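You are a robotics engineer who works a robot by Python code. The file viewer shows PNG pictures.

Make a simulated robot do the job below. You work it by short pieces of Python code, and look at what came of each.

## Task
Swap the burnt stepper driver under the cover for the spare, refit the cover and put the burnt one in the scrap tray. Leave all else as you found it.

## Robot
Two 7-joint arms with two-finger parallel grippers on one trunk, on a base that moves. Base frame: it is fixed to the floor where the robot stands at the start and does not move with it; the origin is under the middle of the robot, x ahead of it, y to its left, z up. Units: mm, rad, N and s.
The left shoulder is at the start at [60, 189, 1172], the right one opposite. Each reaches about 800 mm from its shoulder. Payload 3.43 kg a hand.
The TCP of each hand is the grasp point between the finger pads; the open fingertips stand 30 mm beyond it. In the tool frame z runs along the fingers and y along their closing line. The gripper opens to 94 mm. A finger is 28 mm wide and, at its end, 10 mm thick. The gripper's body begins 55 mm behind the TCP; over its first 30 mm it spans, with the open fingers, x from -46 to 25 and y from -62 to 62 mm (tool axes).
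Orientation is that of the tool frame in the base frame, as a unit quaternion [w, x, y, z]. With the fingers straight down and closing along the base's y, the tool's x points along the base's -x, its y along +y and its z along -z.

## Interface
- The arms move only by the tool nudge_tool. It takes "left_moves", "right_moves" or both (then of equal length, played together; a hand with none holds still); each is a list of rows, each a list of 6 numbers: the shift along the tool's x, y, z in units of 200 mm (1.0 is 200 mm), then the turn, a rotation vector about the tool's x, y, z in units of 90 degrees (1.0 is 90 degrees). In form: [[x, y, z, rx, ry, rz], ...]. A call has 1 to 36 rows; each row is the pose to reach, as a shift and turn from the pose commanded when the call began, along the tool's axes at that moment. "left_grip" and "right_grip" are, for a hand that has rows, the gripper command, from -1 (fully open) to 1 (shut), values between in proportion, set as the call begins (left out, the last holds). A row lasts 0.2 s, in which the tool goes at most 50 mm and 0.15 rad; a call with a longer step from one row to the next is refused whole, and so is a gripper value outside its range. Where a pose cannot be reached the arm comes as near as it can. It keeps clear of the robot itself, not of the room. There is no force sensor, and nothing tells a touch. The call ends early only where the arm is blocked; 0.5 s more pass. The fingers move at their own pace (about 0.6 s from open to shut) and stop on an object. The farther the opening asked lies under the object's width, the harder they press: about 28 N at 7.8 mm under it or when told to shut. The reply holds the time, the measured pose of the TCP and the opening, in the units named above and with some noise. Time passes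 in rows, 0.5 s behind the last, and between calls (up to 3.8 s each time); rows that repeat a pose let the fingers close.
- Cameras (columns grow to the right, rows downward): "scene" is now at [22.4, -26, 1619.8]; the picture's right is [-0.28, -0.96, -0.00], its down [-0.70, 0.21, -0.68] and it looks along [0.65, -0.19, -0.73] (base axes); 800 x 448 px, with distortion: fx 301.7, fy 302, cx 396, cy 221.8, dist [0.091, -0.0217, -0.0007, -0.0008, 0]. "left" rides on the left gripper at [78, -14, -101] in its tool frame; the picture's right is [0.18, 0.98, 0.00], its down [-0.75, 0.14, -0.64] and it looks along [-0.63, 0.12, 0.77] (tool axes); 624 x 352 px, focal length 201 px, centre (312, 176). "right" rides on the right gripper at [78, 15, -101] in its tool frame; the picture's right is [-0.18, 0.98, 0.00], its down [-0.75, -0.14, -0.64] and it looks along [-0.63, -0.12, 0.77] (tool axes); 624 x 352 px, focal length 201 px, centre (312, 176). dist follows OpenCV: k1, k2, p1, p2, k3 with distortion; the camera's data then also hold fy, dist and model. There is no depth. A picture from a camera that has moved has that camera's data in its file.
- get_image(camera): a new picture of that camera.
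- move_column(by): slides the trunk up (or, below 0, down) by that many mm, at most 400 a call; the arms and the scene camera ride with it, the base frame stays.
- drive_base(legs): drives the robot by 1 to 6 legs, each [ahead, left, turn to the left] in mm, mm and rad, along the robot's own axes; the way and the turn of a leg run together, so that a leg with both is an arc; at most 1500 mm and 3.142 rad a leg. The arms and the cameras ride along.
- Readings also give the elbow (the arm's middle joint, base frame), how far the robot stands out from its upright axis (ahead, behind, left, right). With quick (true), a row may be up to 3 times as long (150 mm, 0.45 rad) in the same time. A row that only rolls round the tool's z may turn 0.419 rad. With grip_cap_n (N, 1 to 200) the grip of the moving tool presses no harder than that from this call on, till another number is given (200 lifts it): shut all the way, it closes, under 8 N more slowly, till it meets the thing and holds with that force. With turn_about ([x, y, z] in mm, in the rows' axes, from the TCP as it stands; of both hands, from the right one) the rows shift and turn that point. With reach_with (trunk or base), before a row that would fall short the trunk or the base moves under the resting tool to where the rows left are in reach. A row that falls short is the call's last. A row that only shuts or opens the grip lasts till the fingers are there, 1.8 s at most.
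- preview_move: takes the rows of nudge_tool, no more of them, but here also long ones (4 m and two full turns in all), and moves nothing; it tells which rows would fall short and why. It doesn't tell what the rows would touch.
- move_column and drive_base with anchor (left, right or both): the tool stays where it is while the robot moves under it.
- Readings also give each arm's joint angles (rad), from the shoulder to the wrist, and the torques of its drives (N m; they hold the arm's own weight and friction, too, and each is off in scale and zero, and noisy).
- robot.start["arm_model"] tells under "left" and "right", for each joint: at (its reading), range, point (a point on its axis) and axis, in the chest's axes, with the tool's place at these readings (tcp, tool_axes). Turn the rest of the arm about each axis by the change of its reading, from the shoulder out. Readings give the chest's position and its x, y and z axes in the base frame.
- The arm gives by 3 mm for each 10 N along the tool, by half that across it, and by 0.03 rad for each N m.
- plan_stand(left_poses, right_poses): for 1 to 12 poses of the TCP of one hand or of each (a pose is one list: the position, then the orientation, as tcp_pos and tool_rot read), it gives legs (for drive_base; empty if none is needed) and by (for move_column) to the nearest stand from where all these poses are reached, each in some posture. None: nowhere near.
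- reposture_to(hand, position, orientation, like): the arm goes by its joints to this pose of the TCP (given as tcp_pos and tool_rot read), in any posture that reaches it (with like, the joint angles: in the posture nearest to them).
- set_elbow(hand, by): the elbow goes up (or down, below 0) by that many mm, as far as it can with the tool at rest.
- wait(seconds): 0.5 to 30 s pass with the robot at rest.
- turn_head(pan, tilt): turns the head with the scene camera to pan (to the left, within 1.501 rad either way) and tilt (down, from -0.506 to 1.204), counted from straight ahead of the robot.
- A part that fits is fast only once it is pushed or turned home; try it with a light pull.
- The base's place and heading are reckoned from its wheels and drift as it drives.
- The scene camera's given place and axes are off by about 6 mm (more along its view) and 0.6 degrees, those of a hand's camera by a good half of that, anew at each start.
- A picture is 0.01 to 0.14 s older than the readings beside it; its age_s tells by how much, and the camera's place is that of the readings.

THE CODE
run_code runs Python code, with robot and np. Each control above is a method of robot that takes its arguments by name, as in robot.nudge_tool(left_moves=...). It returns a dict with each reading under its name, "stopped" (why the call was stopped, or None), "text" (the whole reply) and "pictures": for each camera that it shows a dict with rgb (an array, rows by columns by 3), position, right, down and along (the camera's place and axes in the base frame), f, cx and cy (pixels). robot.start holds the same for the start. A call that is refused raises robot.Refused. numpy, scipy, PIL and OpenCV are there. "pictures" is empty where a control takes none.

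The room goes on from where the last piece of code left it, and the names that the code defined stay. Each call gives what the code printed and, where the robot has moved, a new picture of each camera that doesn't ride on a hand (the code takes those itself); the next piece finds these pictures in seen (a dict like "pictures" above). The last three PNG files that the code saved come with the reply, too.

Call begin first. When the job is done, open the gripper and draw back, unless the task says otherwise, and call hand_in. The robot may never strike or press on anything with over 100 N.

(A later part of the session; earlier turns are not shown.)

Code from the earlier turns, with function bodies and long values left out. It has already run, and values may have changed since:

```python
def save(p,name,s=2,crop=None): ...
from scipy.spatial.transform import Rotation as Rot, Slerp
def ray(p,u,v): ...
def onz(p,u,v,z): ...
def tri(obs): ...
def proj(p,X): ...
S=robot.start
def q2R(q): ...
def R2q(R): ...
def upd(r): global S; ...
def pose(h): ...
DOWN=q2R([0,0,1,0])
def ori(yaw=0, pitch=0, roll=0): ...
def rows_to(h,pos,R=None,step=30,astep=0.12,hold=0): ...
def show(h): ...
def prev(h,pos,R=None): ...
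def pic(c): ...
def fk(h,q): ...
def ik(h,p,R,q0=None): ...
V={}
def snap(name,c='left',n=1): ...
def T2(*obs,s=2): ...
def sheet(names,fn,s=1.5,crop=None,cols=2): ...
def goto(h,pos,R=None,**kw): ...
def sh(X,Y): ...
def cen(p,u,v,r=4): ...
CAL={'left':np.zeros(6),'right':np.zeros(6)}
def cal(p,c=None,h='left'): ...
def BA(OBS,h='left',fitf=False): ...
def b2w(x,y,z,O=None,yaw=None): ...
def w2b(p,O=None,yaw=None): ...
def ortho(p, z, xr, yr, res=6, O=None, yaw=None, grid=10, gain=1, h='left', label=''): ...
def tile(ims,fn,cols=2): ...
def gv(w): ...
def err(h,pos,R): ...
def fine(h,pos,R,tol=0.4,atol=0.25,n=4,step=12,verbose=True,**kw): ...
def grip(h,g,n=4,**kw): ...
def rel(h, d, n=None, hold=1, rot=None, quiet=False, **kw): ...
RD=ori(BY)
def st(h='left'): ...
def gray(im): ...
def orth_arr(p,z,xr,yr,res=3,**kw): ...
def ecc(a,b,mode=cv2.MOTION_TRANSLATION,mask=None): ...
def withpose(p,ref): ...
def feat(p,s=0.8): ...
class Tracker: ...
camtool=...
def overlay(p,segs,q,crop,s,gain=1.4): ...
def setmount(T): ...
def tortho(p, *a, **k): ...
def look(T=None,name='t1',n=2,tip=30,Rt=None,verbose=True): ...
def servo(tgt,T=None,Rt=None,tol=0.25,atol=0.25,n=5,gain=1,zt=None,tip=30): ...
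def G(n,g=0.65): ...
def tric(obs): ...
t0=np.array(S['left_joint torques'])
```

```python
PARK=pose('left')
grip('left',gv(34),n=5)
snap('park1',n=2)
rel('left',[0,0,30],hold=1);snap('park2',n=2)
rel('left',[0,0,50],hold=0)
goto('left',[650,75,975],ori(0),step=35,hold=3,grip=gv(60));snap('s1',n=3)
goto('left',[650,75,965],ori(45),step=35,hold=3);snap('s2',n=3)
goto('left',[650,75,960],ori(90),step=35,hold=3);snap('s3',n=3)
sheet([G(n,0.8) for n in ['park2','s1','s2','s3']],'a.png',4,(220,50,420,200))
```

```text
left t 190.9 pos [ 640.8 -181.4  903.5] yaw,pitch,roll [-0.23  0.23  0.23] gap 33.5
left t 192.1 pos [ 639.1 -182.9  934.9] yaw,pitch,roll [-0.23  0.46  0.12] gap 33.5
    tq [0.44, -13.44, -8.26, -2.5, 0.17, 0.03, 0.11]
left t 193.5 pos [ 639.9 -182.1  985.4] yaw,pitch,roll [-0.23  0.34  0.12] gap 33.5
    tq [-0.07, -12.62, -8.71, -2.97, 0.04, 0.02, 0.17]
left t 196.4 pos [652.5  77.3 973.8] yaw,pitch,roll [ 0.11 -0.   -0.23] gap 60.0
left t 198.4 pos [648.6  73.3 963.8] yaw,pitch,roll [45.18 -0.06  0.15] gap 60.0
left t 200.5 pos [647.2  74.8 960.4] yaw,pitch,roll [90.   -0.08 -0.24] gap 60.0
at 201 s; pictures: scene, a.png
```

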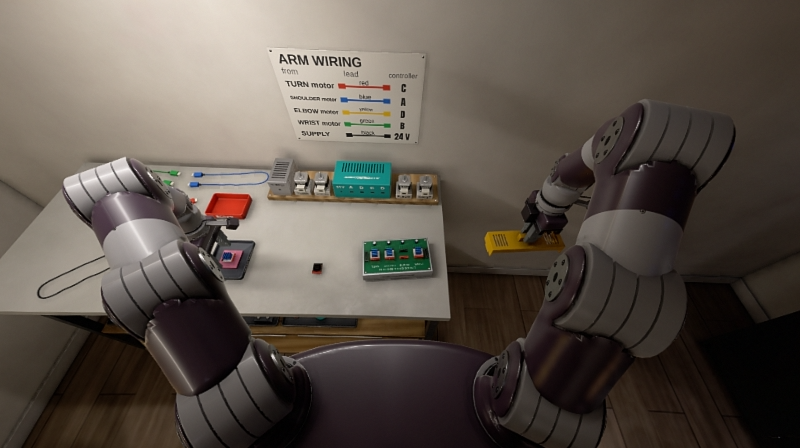

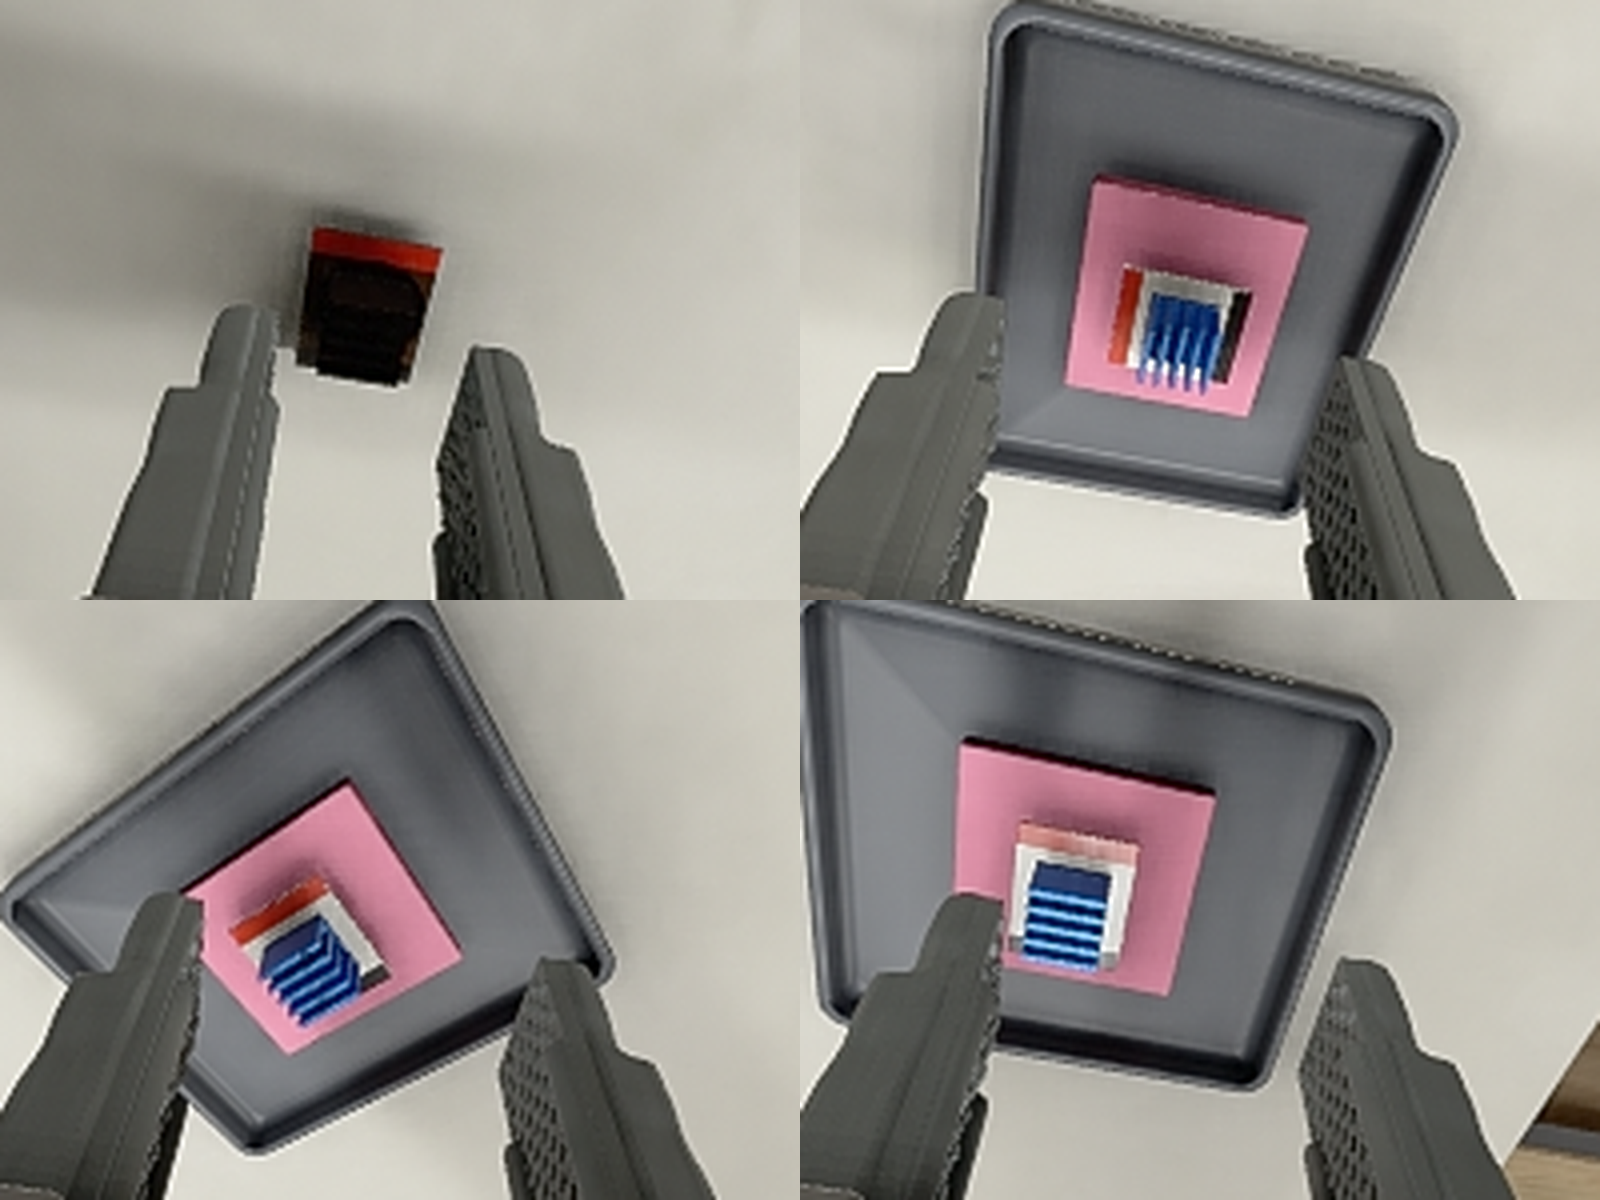

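```python
def s4(X,Y): return ((X%800+.5)/4-.5+220,(Y%600+.5)/4-.5+50)
for nm,o in {'redA':[('s1',s4(1125,266)),('s2',s4(322,877)),('s3',s4(1139,843))],'redB':[('s1',s4(1107,362)),('s2',s4(229,932)),('s3',s4(1018,820))],'blkA':[('s1',s4(1252,293)),('s2',s4(389,977))],
  'foam1':[('s1',s4(1094,183)),('s2',s4(350,785)),('s3',s4(1215,799))],'foam2':[('s1',s4(1308,228)),('s2',s4(461,958)),('s3',s4(1168,996))]}.items():
    print(nm,tric(o))
OS=np.array([662,80.,0])
tile([ortho(V[n],z,(-30,30),(-30,30),res=8,gain=1.3,grid=5,label=f'{n} {z}',O=OS,yaw=90) for z in (882,898) for n in ['s1','s2','s3']],'a.png',3)
```

```text
redA (array([656.21,  67.69, 883.59]), [0.4, 1.42, 1.06])
redB (array([684.23,  66.74, 883.8 ]), [0.26, 0.73, 0.5])
blkA (array([657.23, 100.52, 885.  ]), [0.34, 0.34])
foam1 (array([640.1 ,  56.92, 874.65]), [0.39, 0.81, 0.52])
foam2 (array([641.53, 112.05, 874.27]), [0.12, 0.24, 0.29])
at 201 s; pictures: a.png
```

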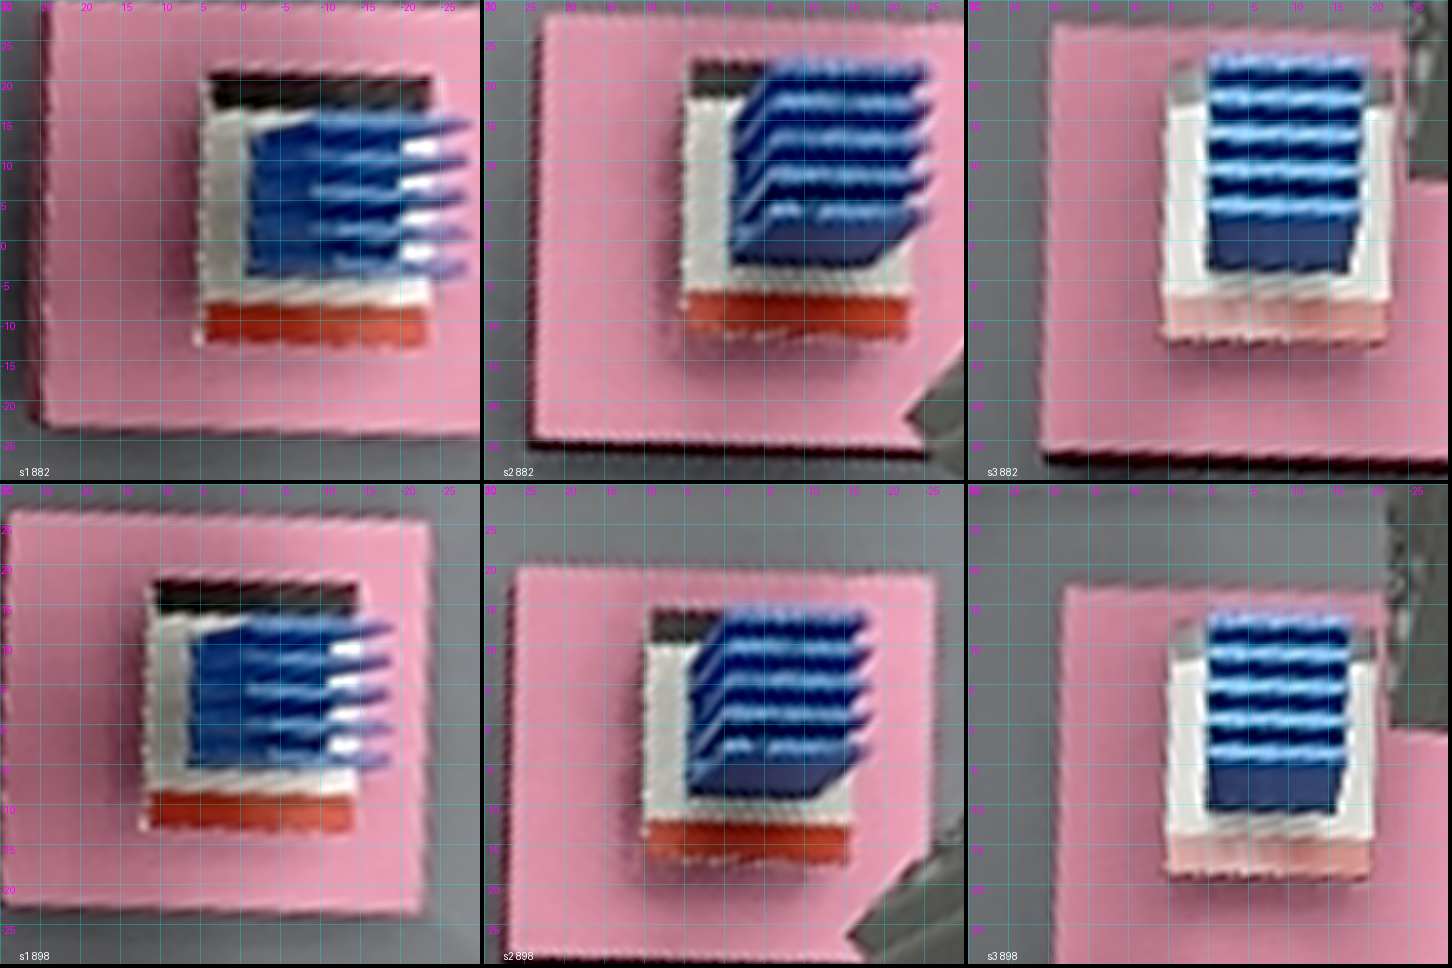

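```python
OS=np.array([670.7,84.0,0]);YS=88.5;RS=ori(YS)
goto('left',[670.7,84,945],RS,step=10,hold=3,grip=gv(30))
p=snap('s4',n=4)
# tracker on the foam's rim (flat, z 874.5)
TS=Tracker(p,[((-33,-22),(-33,33))],z=874.5,O=OS,yaw=YS);setmount(TS)
look(TS,name='s5',Rt=RS,n=4)
tile([tortho(V['s5'],z,(-35,35),(-35,35),res=10,gain=1.3,grid=5,label=f'{z}',O=OS,yaw=YS) for z in (874.5,883.8,900.5)],'a.png',3)
```

```text
left t 201.8 pos [672.1  83.3 946.8] yaw,pitch,roll [88.54  0.08  0.08] gap 30.0
  tip [ -0.41   0.15 915.7 ] rot [ 0.04  0.13 -0.13] cc 1.0 gap 30.0 tq [0.2, -17.24, -10.29, -4.16, 0.1, -0.12]
at 202 s; pictures: scene
```

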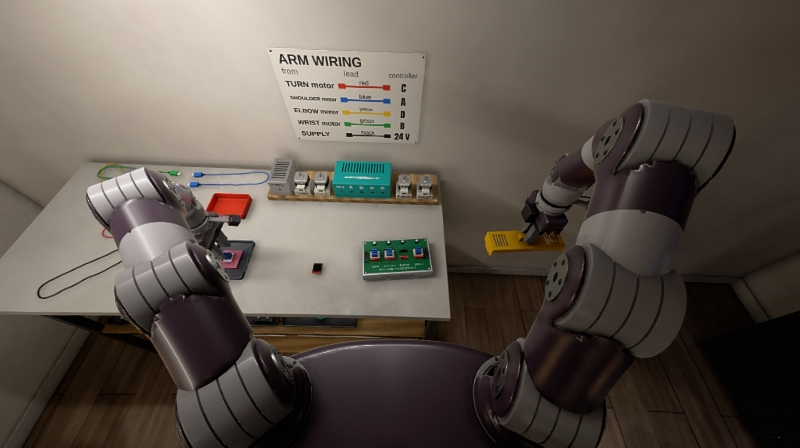

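View /workdir/runs/start0/a.png

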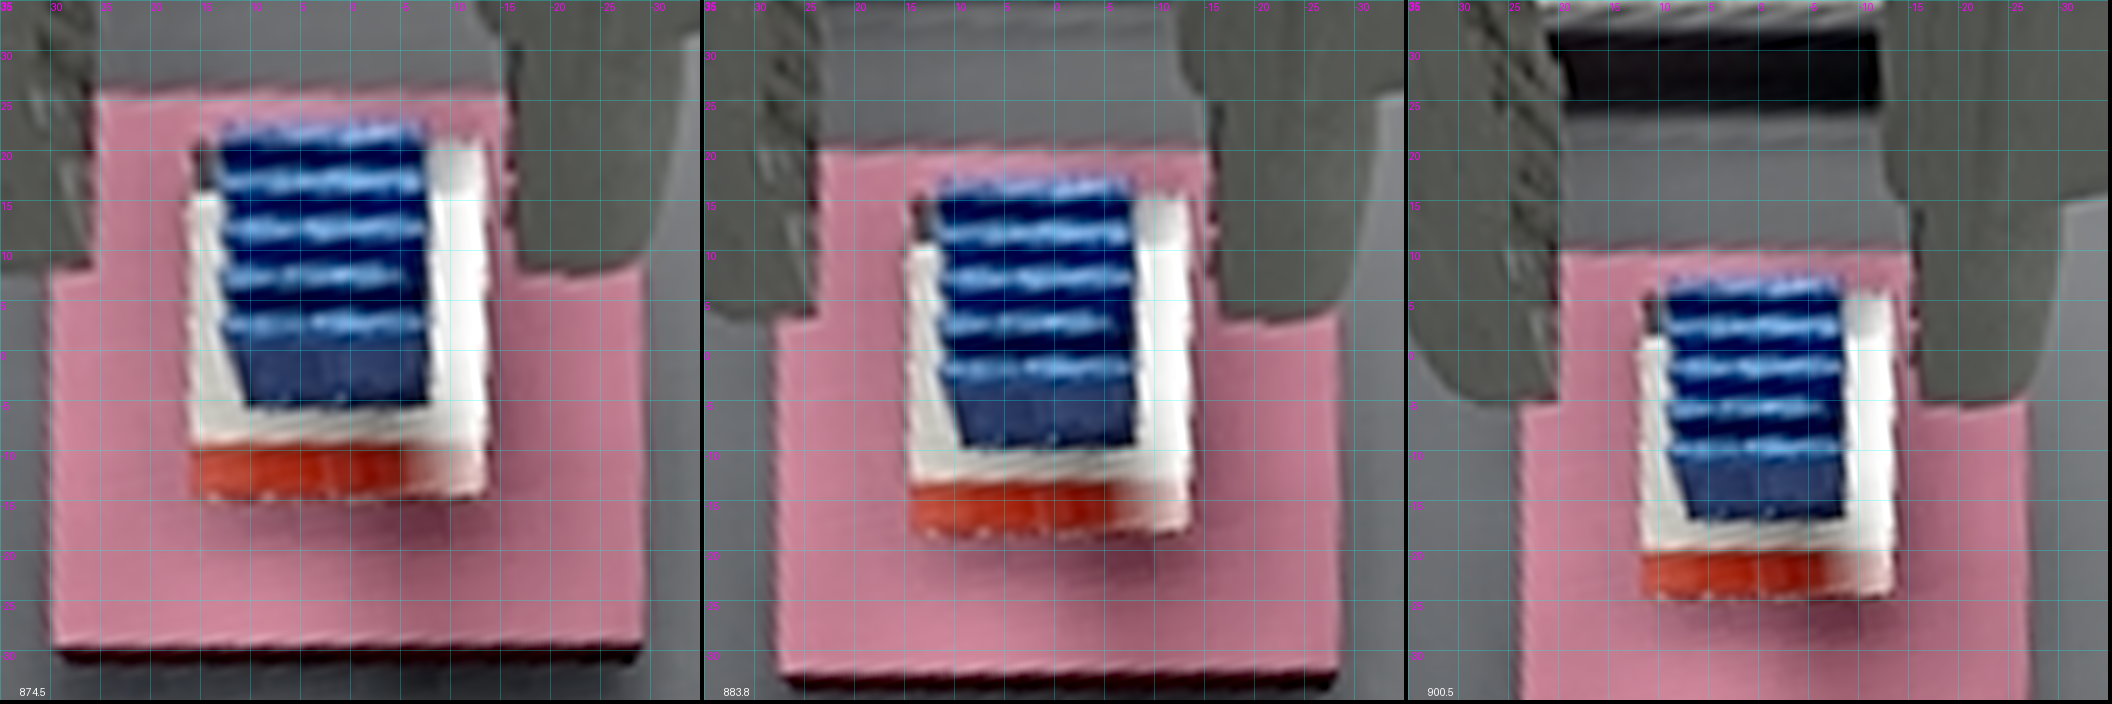

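```python
rel('left',Rot.from_euler('z',YS,degrees=True).apply([-0.8,0,-12]),n=3,hold=2,quiet=True);look(TS,Rt=RS);show('left')
rel('left',[0,0,-14],n=4,hold=2,quiet=True);look(TS,Rt=RS,name='s6',n=4);show('left')
def toolortho(p,zt=34.2,xr=(-25,25),yr=(-25,25),res=14,gain=1.3,grid=5,label=''):
    # plane at zt along the tool z; picture up = -tool x (away from camera), left = +tool y
    q=dict(camtool);D=DOWN.as_matrix()
    for k in ('position','right','down','along'): q[k]=D@camtool[k]
    q['rgb']=p['rgb'];sv=CAL['left'];CAL['left']=np.zeros(6)
    try: return ortho(q,-zt,xr,yr,res=res,O=np.zeros(3),yaw=0,grid=grid,gain=gain,label=label)
    finally: CAL['left']=sv
tile([toolortho(V['f1'],gain=1.8,label='burnt'),toolortho(V['s6'],label='spare')],'a.png')
```

```text
tip [ -0.01  -0.62 902.25] rot [ 0.09  0.1  -0.11] cc 0.99 gap 30.0 tq [0.1, -17.36, -10.03, -3.91, 0.08, -0.11]
left t 202.9 pos [671.3  83.1 933.3] yaw,pitch,roll [88.54  0.08  0.08] gap 30.0
  tip [ -0.38  -1.89 889.33] rot [ 0.14  0.08 -0.05] cc 0.99 gap 30.0 tq [0.07, -17.63, -10.14, -3.94, 0.11, -0.09]
left t 204.2 pos [672.8  83.7 920.1] yaw,pitch,roll [88.54  0.08  0.08] gap 30.0
at 204 s; pictures: scene, a.png
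```

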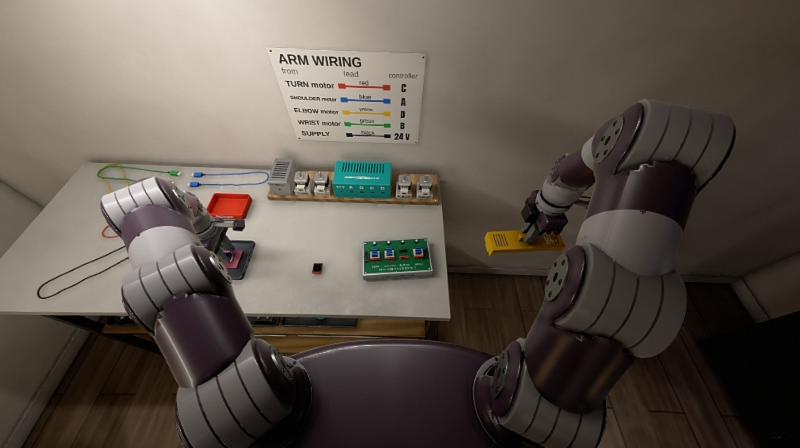

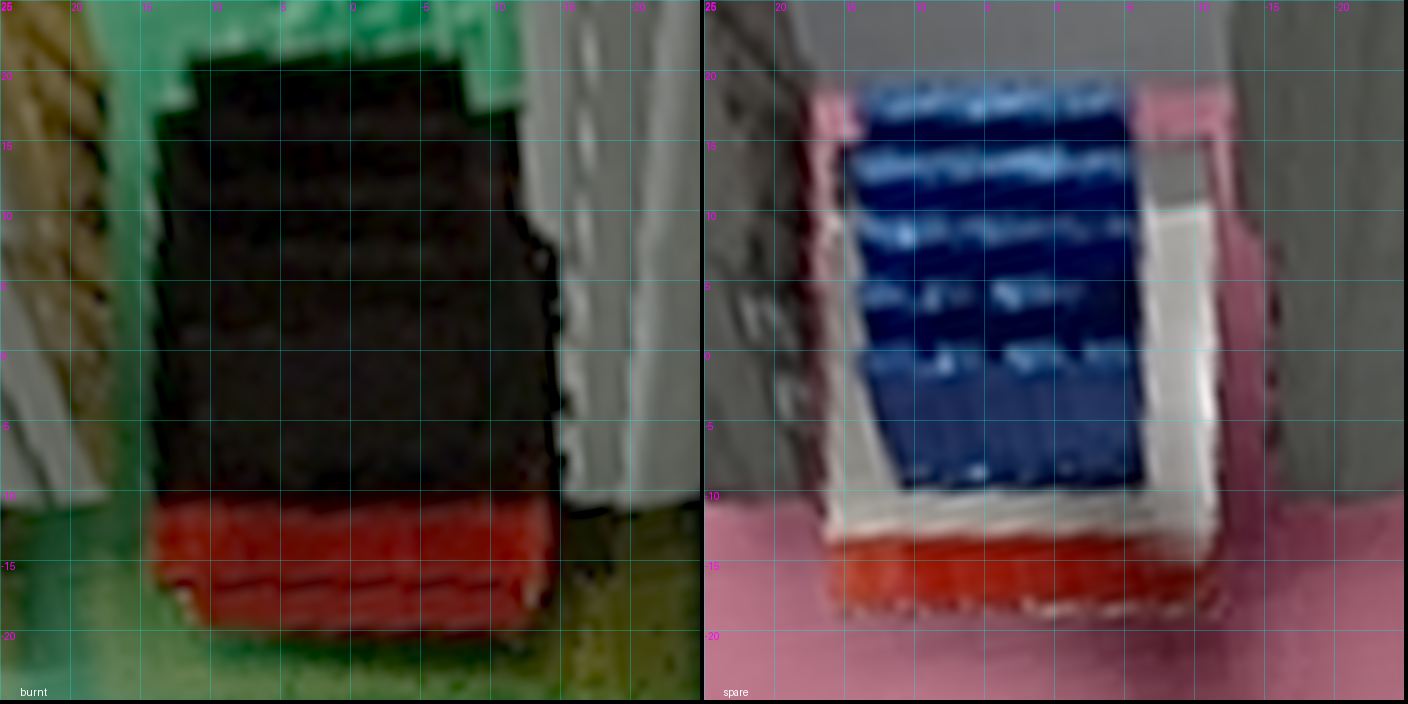

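```python
servo([-1.4,0.4,887.2],TS,Rt=RS,tol=0.35,atol=0.4,n=4,zt=0.6)
look(TS,Rt=RS,name='s7',n=4);show('left')
tile([toolortho(V['f1'],gain=1.8,label='burnt'),toolortho(V['s7'],label='spare')],'a.png')
```

```text
tip [ -0.38  -1.89 889.33] rot [ 0.14  0.08 -0.05] cc 0.99 gap 30.0 tq [0.07, -17.63, -10.14, -3.94, 0.11, -0.09]
  tip [ -0.61   1.78 887.13] rot [ 0.09  0.02 -0.12] cc 0.99 gap 30.0 tq [0.2, -17.38, -10.18, -4.17, 0.11, -0.01]
  tip [ -1.07   0.77 886.86] rot [ 0.07  0.1  -0.14] cc 0.99 gap 30.0 tq [0.33, -17.22, -10.22, -4.1, 0.12, -0.04]
  tip [ -1.65   0.72 887.96] rot [ 0.18  0.08 -0.08] cc 0.99 gap 30.0 tq [0.05, -16.74, -10.4, -4.31, 0.09, 0.04]
  tip [ -2.12  -0.31 886.68] rot [ 0.08 -0.01 -0.14] cc 0.99 gap 30.0 tq [0.21, -17.66, -10.26, -3.94, 0.11, -0.03]
  tip [ -2.12  -0.3  886.66] rot [ 0.08 -0.01 -0.14] cc 0.99 gap 30.0 tq [0.21, -17.66, -10.26, -3.94, 0.11, -0.03]
left t 207.0 pos [671.2  81.8 917.5] yaw,pitch,roll [88.54  0.08  0.08] gap 30.0
at 207 s; pictures: scene, a.png
```

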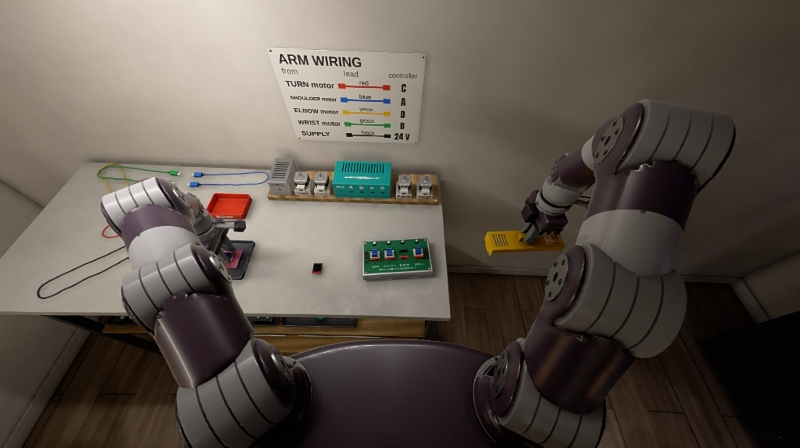

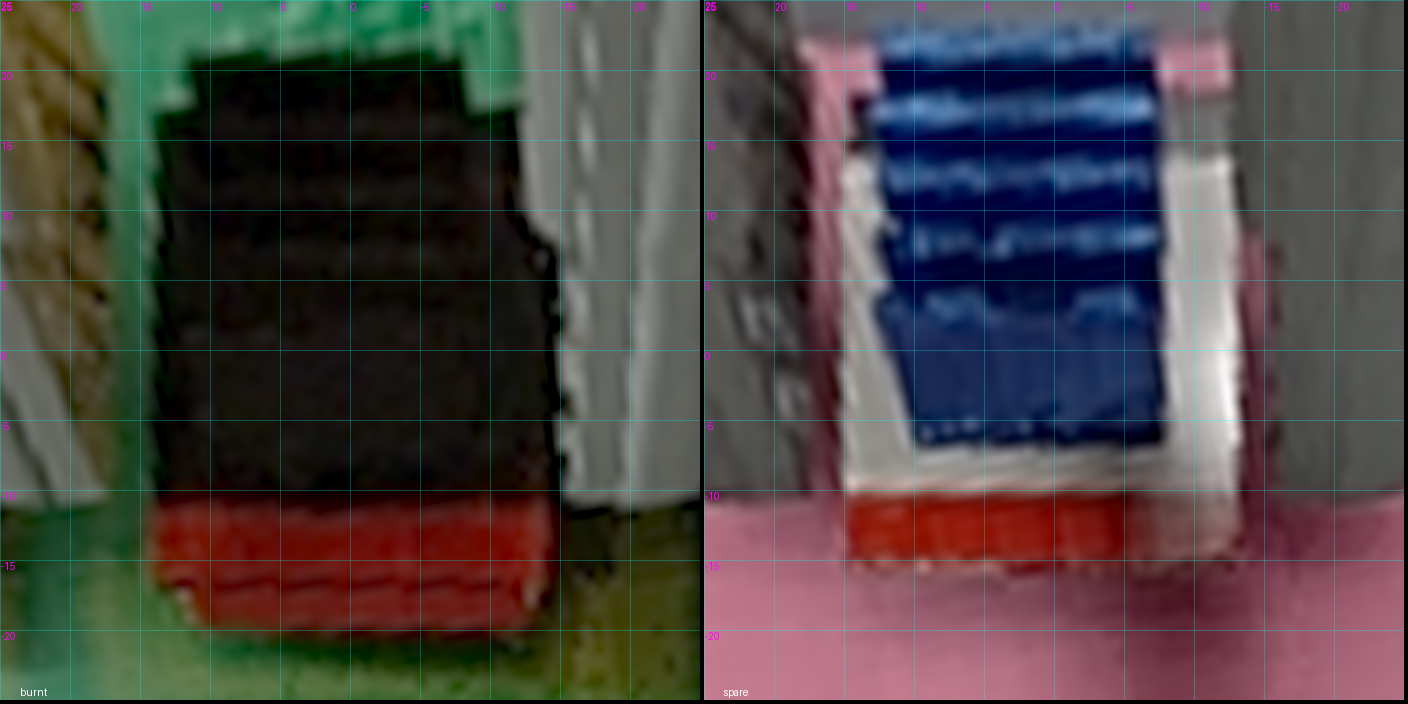

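```python
grip('left',1,n=6)
look(TS,Rt=RS,name='s8',n=3)
rel('left',[0,0,5],n=3,hold=2,quiet=True);look(TS,Rt=RS,name='s9',n=3)
rel('left',[0,0,15],n=3,hold=2,quiet=True);look(TS,Rt=RS,name='s10',n=3)
sheet([G(n,0.8) for n in ['s8','s9','s10']],'a.png',5,(255,70,375,190),cols=3)
```

```text
left t 208.6 pos [671.3  81.9 917.1] yaw,pitch,roll [88.54  0.08  0.08] gap 16.8
  tip [ -2.14  -0.36 886.4 ] rot [ 0.05  0.05 -0.15] cc 0.99 gap 16.8 tq [0.12, -17.31, -10.21, -4.05, 0.08, -0.08]
  tip [ -2.53  -0.49 892.21] rot [ 0.09  0.16 -0.1 ] cc 0.99 gap 16.8 tq [0.21, -16.51, -10.44, -4.34, 0.07, 0.01]
  tip [ -2.13  -0.32 906.46] rot [-0.01  0.17 -0.06] cc 0.99 gap 16.8 tq [-0.09, -17.06, -10.34, -4.26, 0.06, 0.01]
at 211 s; pictures: scene, a.png
```

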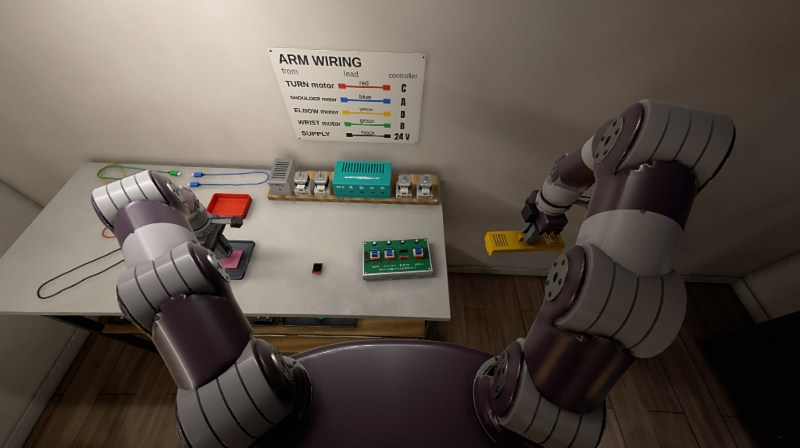

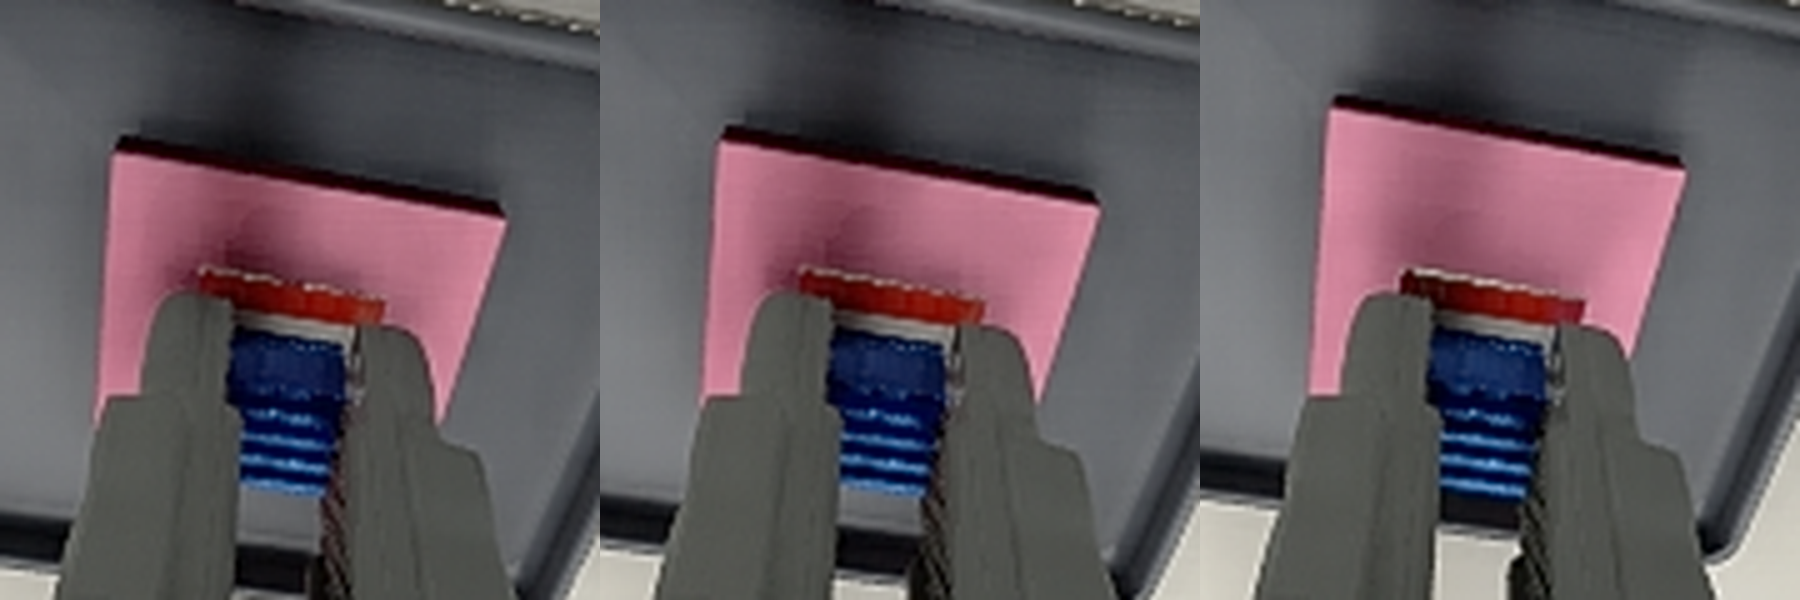

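```python
rel('left',[0,0,50],hold=0,quiet=True)
goto('left',[640,-120,975],ori(0),step=25,hold=0)
goto('left',[640,-120,950],ori(0),step=15,hold=3)
snap('spare_hand',n=4)
tile([toolortho(V['burnt_hand'],gain=1.5,label='burnt',grid=5,res=18),toolortho(V['spare_hand'],gain=1.5,label='spare',res=18)],'a.png')
import matplotlib; matplotlib.use('Agg'); import matplotlib.pyplot as plt
fig,ax=plt.subplots(2,1,figsize=(14,9))
for n,ls in (('burnt_hand','-'),('spare_hand','--')):
    im=np.asarray(toolortho(V[n],gain=1,grid=0,res=10),float);c=25-(np.arange(500)+.5)/10
    for k,col in ((0,'r'),(1,'g')):
        ax[0].plot(c,im[:,(c>-4)&(c<6),k].mean(1),col+ls,label=n)
        ax[1].plot(c,im[(c>-15)&(c<-12.5),:,k].mean(0),col+ls)
for a in ax: a.grid(True);a.set_xticks(range(-24,25,2))
ax[0].legend();plt.tight_layout();plt.savefig('b.png')
```

```text
left t 216.0 pos [ 639.2 -118.5  973.4] yaw,pitch,roll [-0.11 -0.23 -0.11] gap 16.8
left t 217.1 pos [ 640.  -121.9  949.9] yaw,pitch,roll [-0.12  0.23  0.46] gap 16.8
Traceback (most recent call last):
  File "code40", line 7, in <module>
    import matplotlib; matplotlib.use('Agg'); import matplotlib.pyplot as plt
    ^^^^^^^^^^^^^^^^^
ModuleNotFoundError: No module named 'matplotlib'
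at 217 s; pictures: scene, a.png
```

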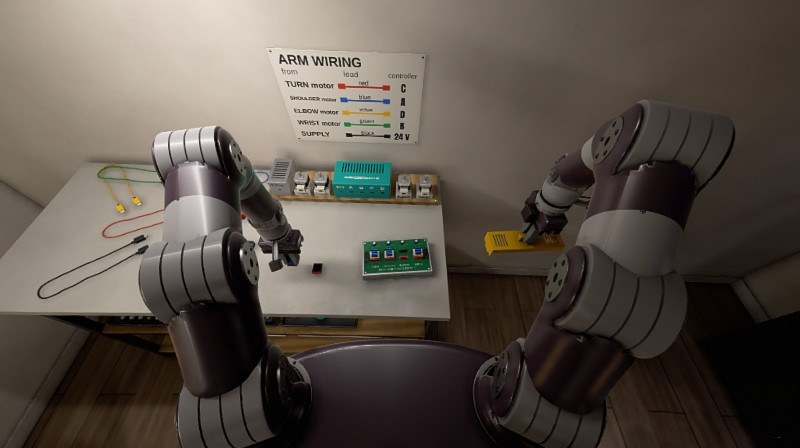

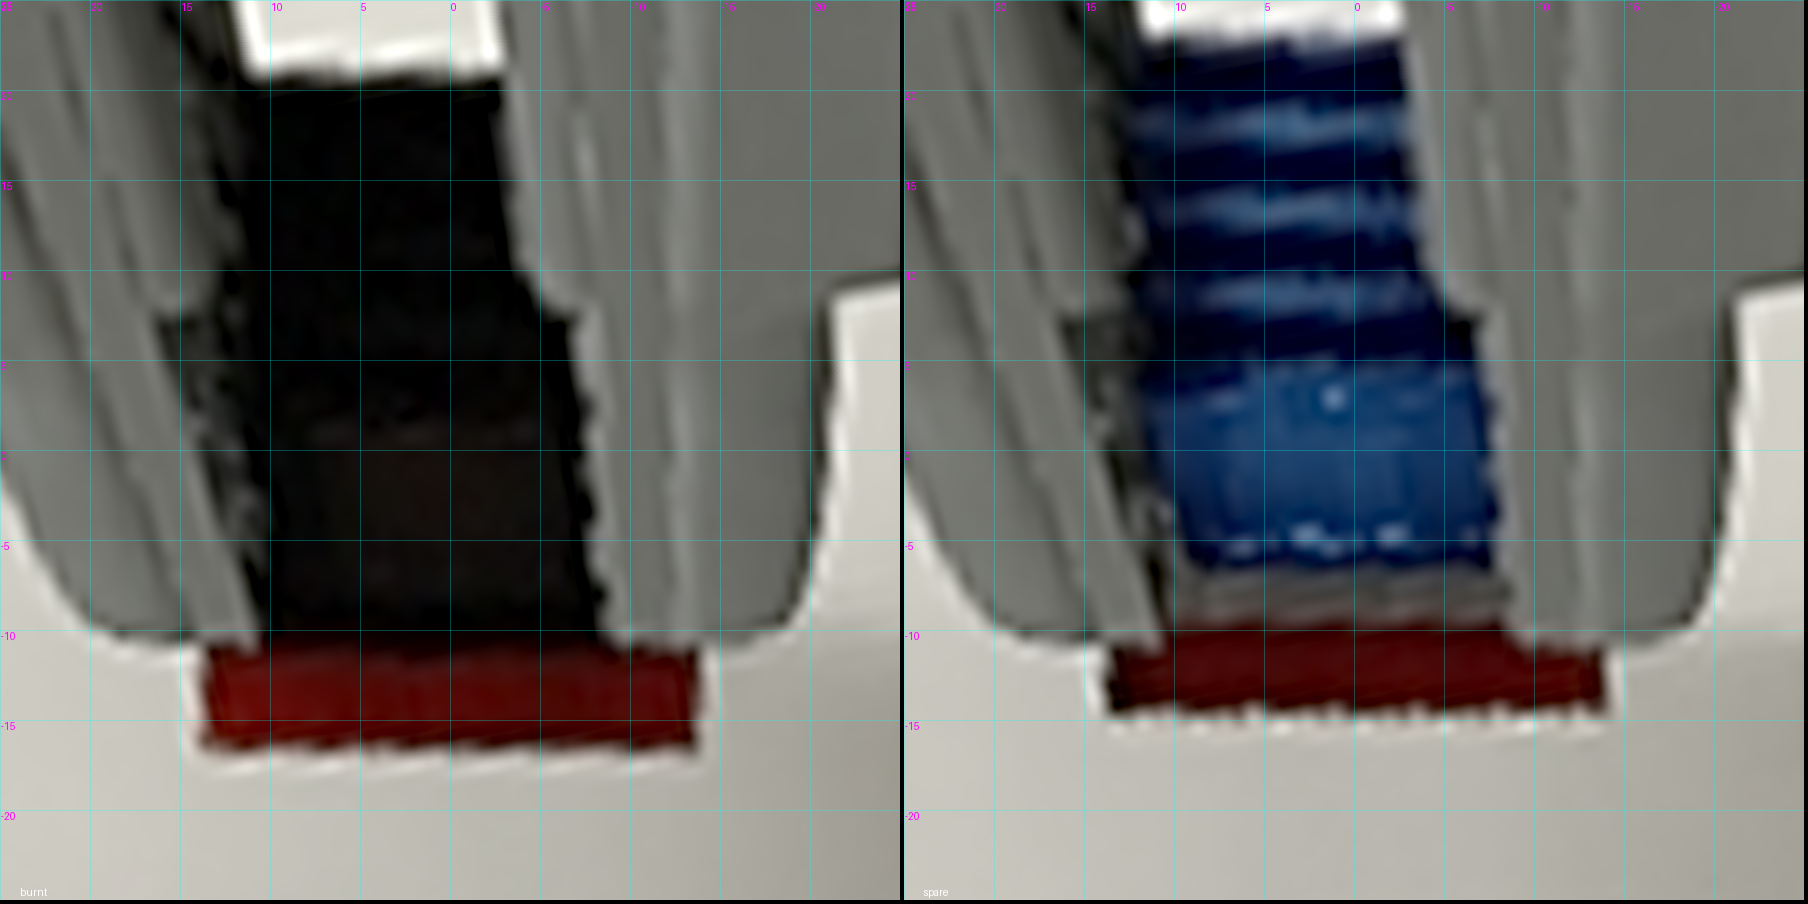

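```python
goto('left',[640,-140,1000],ori(0),step=20,hold=0)
goto('left',b2w(0,-22,995),RD,step=30,hold=2)
look()
TG=np.array([-0.85,-20.5])
servo([*TG,940],tol=0.4,atol=0.25,n=4)
look(name='i0',n=3)
sheet([G('u4'),G('i0')],'a.png',7,(255,65,375,185))
```

```text
left t 218.2 pos [ 641.  -140.5  999.9] yaw,pitch,roll [-0.11  0.11 -0.23] gap 16.8
left t 221.1 pos [ 674.1 -442.8  996.7] yaw,pitch,roll [ 4.81 -0.23 -0.1 ] gap 16.8
  tip [  0.15 -17.61 966.22] rot [-0.08  0.31  0.38] cc 0.96 gap 16.8 tq [-0.42, -15.12, -9.93, -4.05, 0.07, 0.07]
  tip [  0.15 -17.6  966.21] rot [-0.09  0.3   0.38] cc 0.96 gap 16.8 tq [-0.42, -15.12, -9.93, -4.05, 0.07, 0.07]
  tip [  0.76 -20.58 937.63] rot [-0.   -0.16 -0.11] cc 0.96 gap 16.8 tq [0.22, -15.78, -9.64, -3.45, 0.02, -0.05]
  tip [ -0.93 -20.24 940.44] rot [-0.02 -0.19 -0.13] cc 0.95 gap 16.8 tq [0.04, -15.12, -9.76, -3.99, 0.1, 0.03]
  tip [ -0.94 -20.24 940.44] rot [-0.02 -0.19 -0.13] cc 0.95 gap 16.8 tq [0.04, -15.12, -9.76, -3.99, 0.1, 0.03]
at 223 s; pictures: scene, a.png
```

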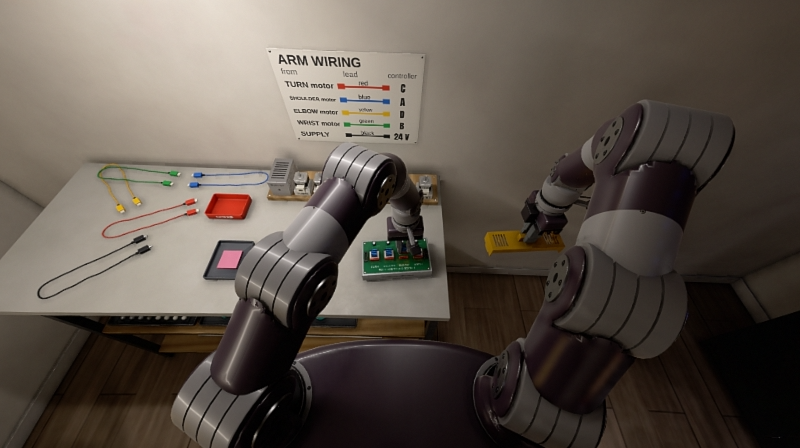

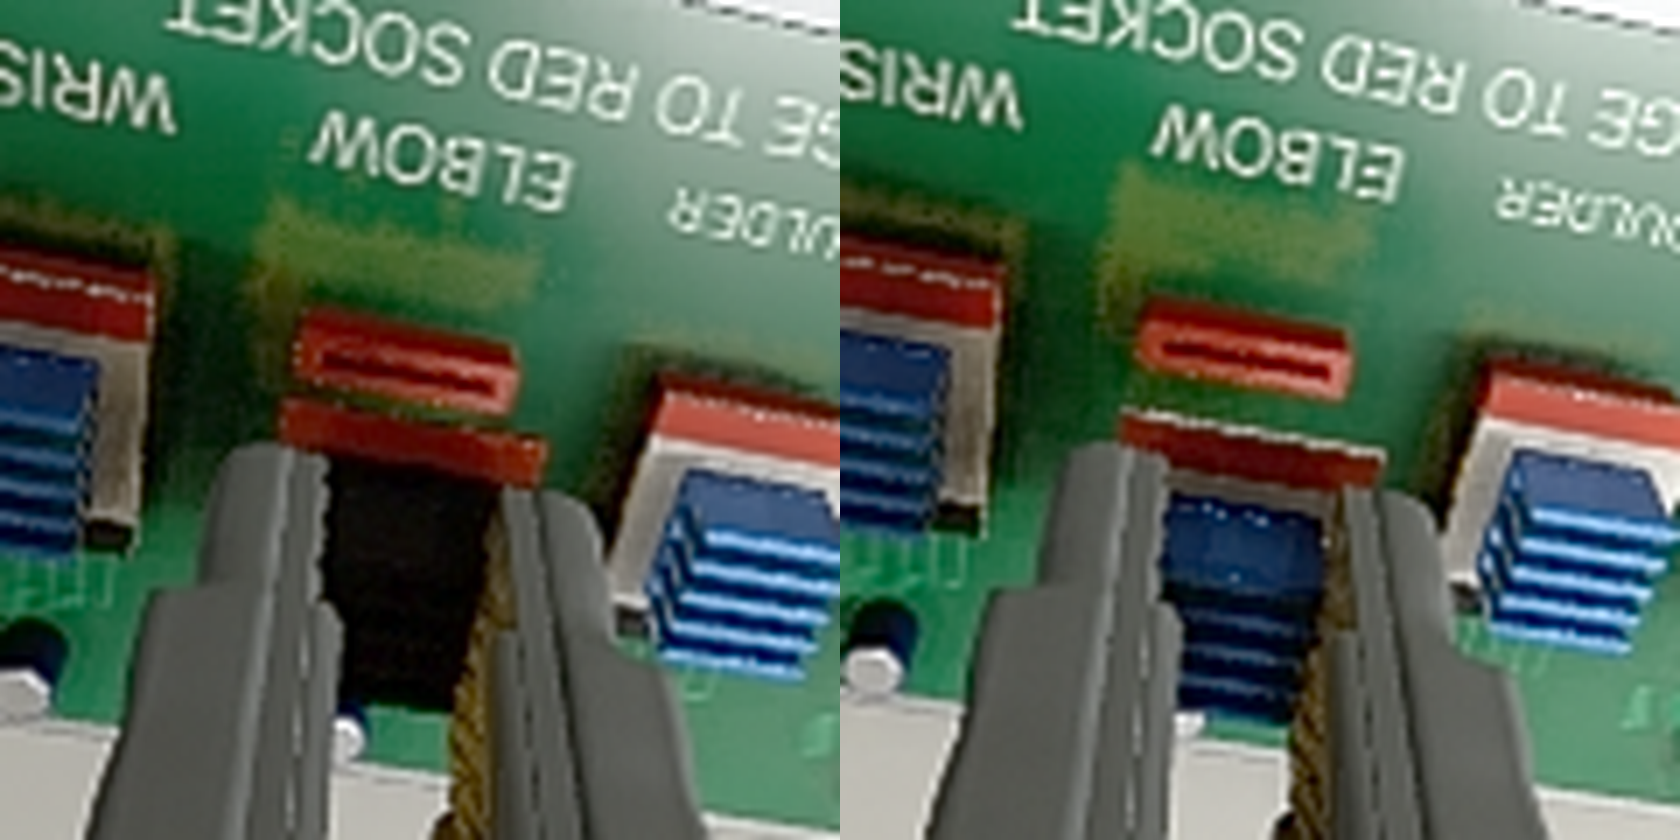

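```python
rel('left',[0,0,-14],n=4,hold=2,quiet=True)
servo([*TG,925.5],tol=0.28,atol=0.3,n=7,gain=0.8,zt=1.5)
look(name='i1',n=3)
sheet([G('u3'),G('i1')],'a.png',7,(255,65,375,185))
```

```text
tip [ -1.39 -20.46 926.62] rot [ 0.08 -0.17 -0.11] cc 0.96 gap 16.8 tq [0.42, -15.58, -9.7, -3.54, 0.08, 0.04]
  tip [ -0.42 -21.48 925.65] rot [ 0.02 -0.17 -0.13] cc 0.95 gap 16.8 tq [0.32, -15.85, -9.39, -3.55, 0.1, -0.03]
  tip [ -0.1  -19.95 925.25] rot [ 0.01 -0.19 -0.13] cc 0.96 gap 16.8 tq [0.13, -15.69, -9.72, -3.54, 0.11, 0.04]
  tip [ -1.29 -20.89 925.3 ] rot [ 0.01 -0.1  -0.13] cc 0.95 gap 16.8 tq [0.4, -15.41, -9.87, -3.68, 0.11, -0.02]
  tip [ -1.19 -20.83 925.26] rot [ 0.02 -0.1  -0.13] cc 0.95 gap 16.8 tq [0.16, -15.45, -9.78, -3.56, 0.05, -0.02]
  tip [ -0.11 -20.85 925.32] rot [ 0.02 -0.17 -0.12] cc 0.96 gap 16.8 tq [-0.06, -16.0, -9.51, -3.32, 0.07, -0.07]
  tip [ -1.   -19.73 926.41] rot [-0.01 -0.16 -0.13] cc 0.95 gap 16.8 tq [-0.07, -15.36, -9.87, -3.78, 0.06, 0.0]
  tip [ -1.08 -20.89 924.72] rot [ 0.03 -0.18 -0.14] cc 0.95 gap 16.8 tq [0.14, -16.06, -9.55, -3.36, 0.14, -0.08]
  tip [ -1.09 -20.89 924.72] rot [ 0.02 -0.18 -0.14] cc 0.95 gap 16.8 tq [0.14, -16.06, -9.55, -3.36, 0.14, -0.08]
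at 230 s; pictures: scene, a.png
```

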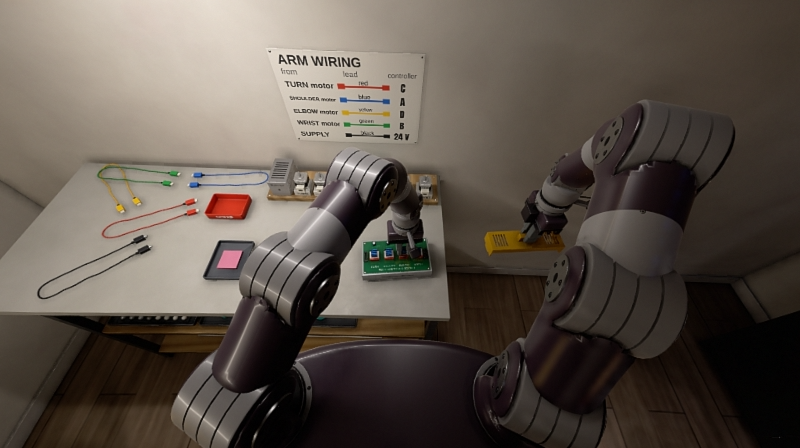

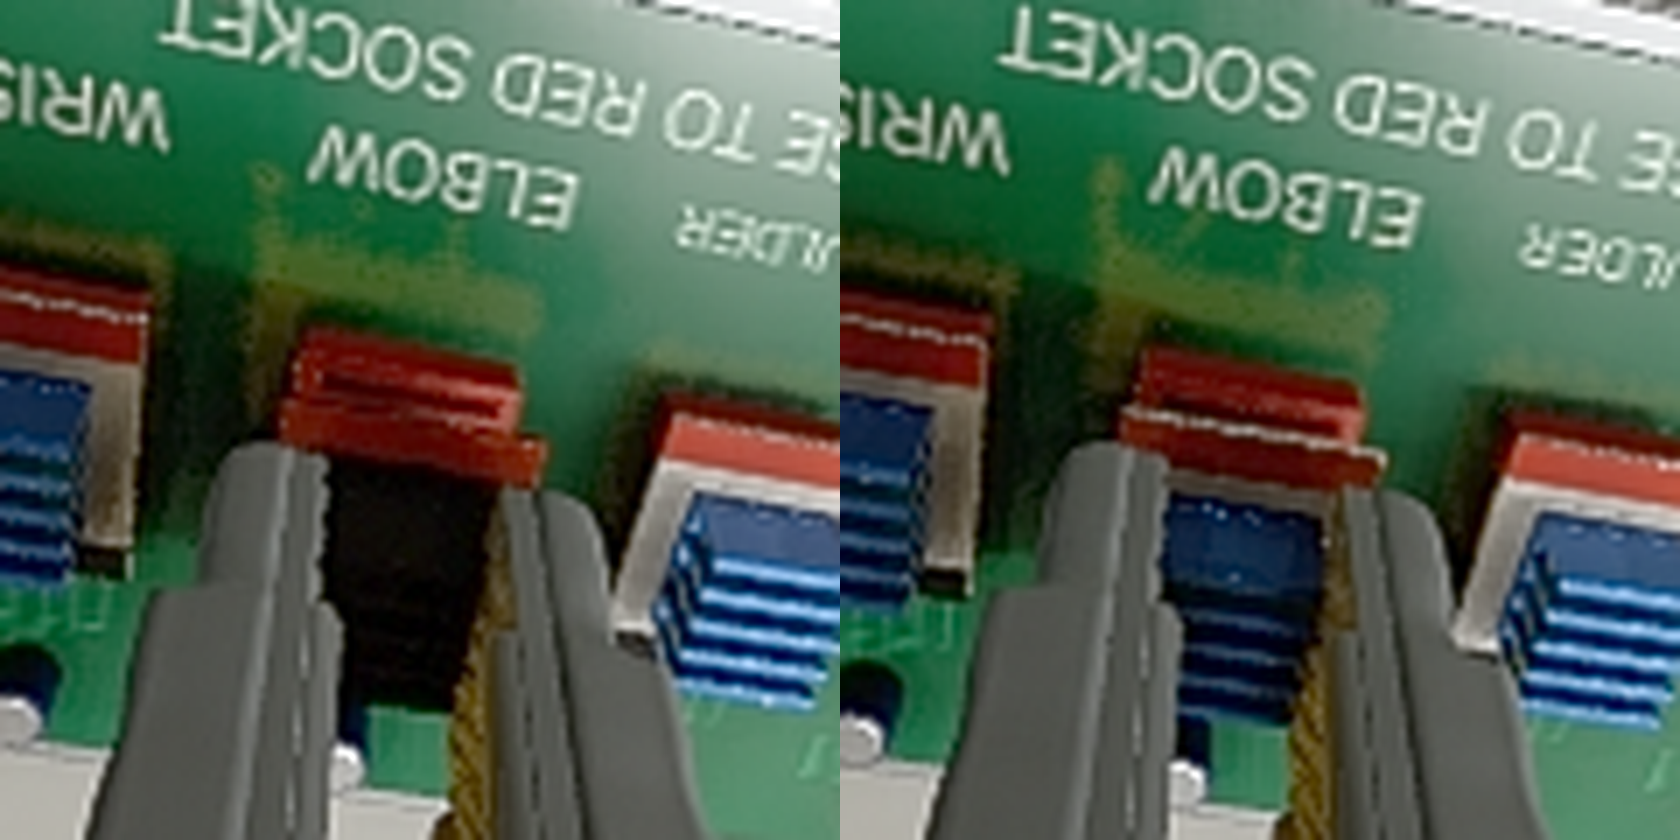

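```python
zc=924.7
for i in range(6):
    rel('left',[0,0,-2],n=2,hold=2,quiet=True);zc-=2
    pt,a,cc=look(name='i2');print('   cmd',zc,'lag',round(pt[2]-zc,2))
    if pt[2]-zc>1.6: break
sheet([G('seat'),G('i2')],'a.png',7,(255,65,375,185))
```

```text
tip [ -1.   -21.09 923.19] rot [ 0.04 -0.24 -0.14] cc 0.96 gap 16.8 tq [0.25, -15.73, -9.54, -3.3, 0.14, -0.03]
   cmd 922.7 lag 0.49
  tip [ -1.09 -20.84 921.22] rot [ 0.01 -0.22 -0.13] cc 0.95 gap 16.8 tq [0.19, -15.31, -9.93, -3.54, 0.08, 0.01]
   cmd 920.7 lag 0.52
  tip [ -0.93 -20.12 919.02] rot [-0.04 -0.1  -0.13] cc 0.95 gap 16.8 tq [0.67, -15.66, -9.52, -3.37, 0.04, 0.03]
   cmd 918.7 lag 0.32
  tip [ -0.96 -20.17 916.48] rot [ 0.02 -0.16 -0.12] cc 0.95 gap 16.8 tq [0.42, -16.01, -9.66, -3.53, 0.02, -0.03]
   cmd 916.7 lag -0.22
  tip [ -0.99 -20.2  914.93] rot [ 0.01 -0.2  -0.14] cc 0.94 gap 16.8 tq [0.18, -15.73, -9.5, -3.57, 0.07, -0.01]
   cmd 914.7 lag 0.23
  tip [ -1.2  -20.48 914.36] rot [-0.02 -0.13 -0.13] cc 0.94 gap 16.8 tq [0.62, -14.74, -9.02, -3.15, -0.09, -0.17]
   cmd 912.7 lag 1.66
at 235 s; pictures: scene, a.png
```

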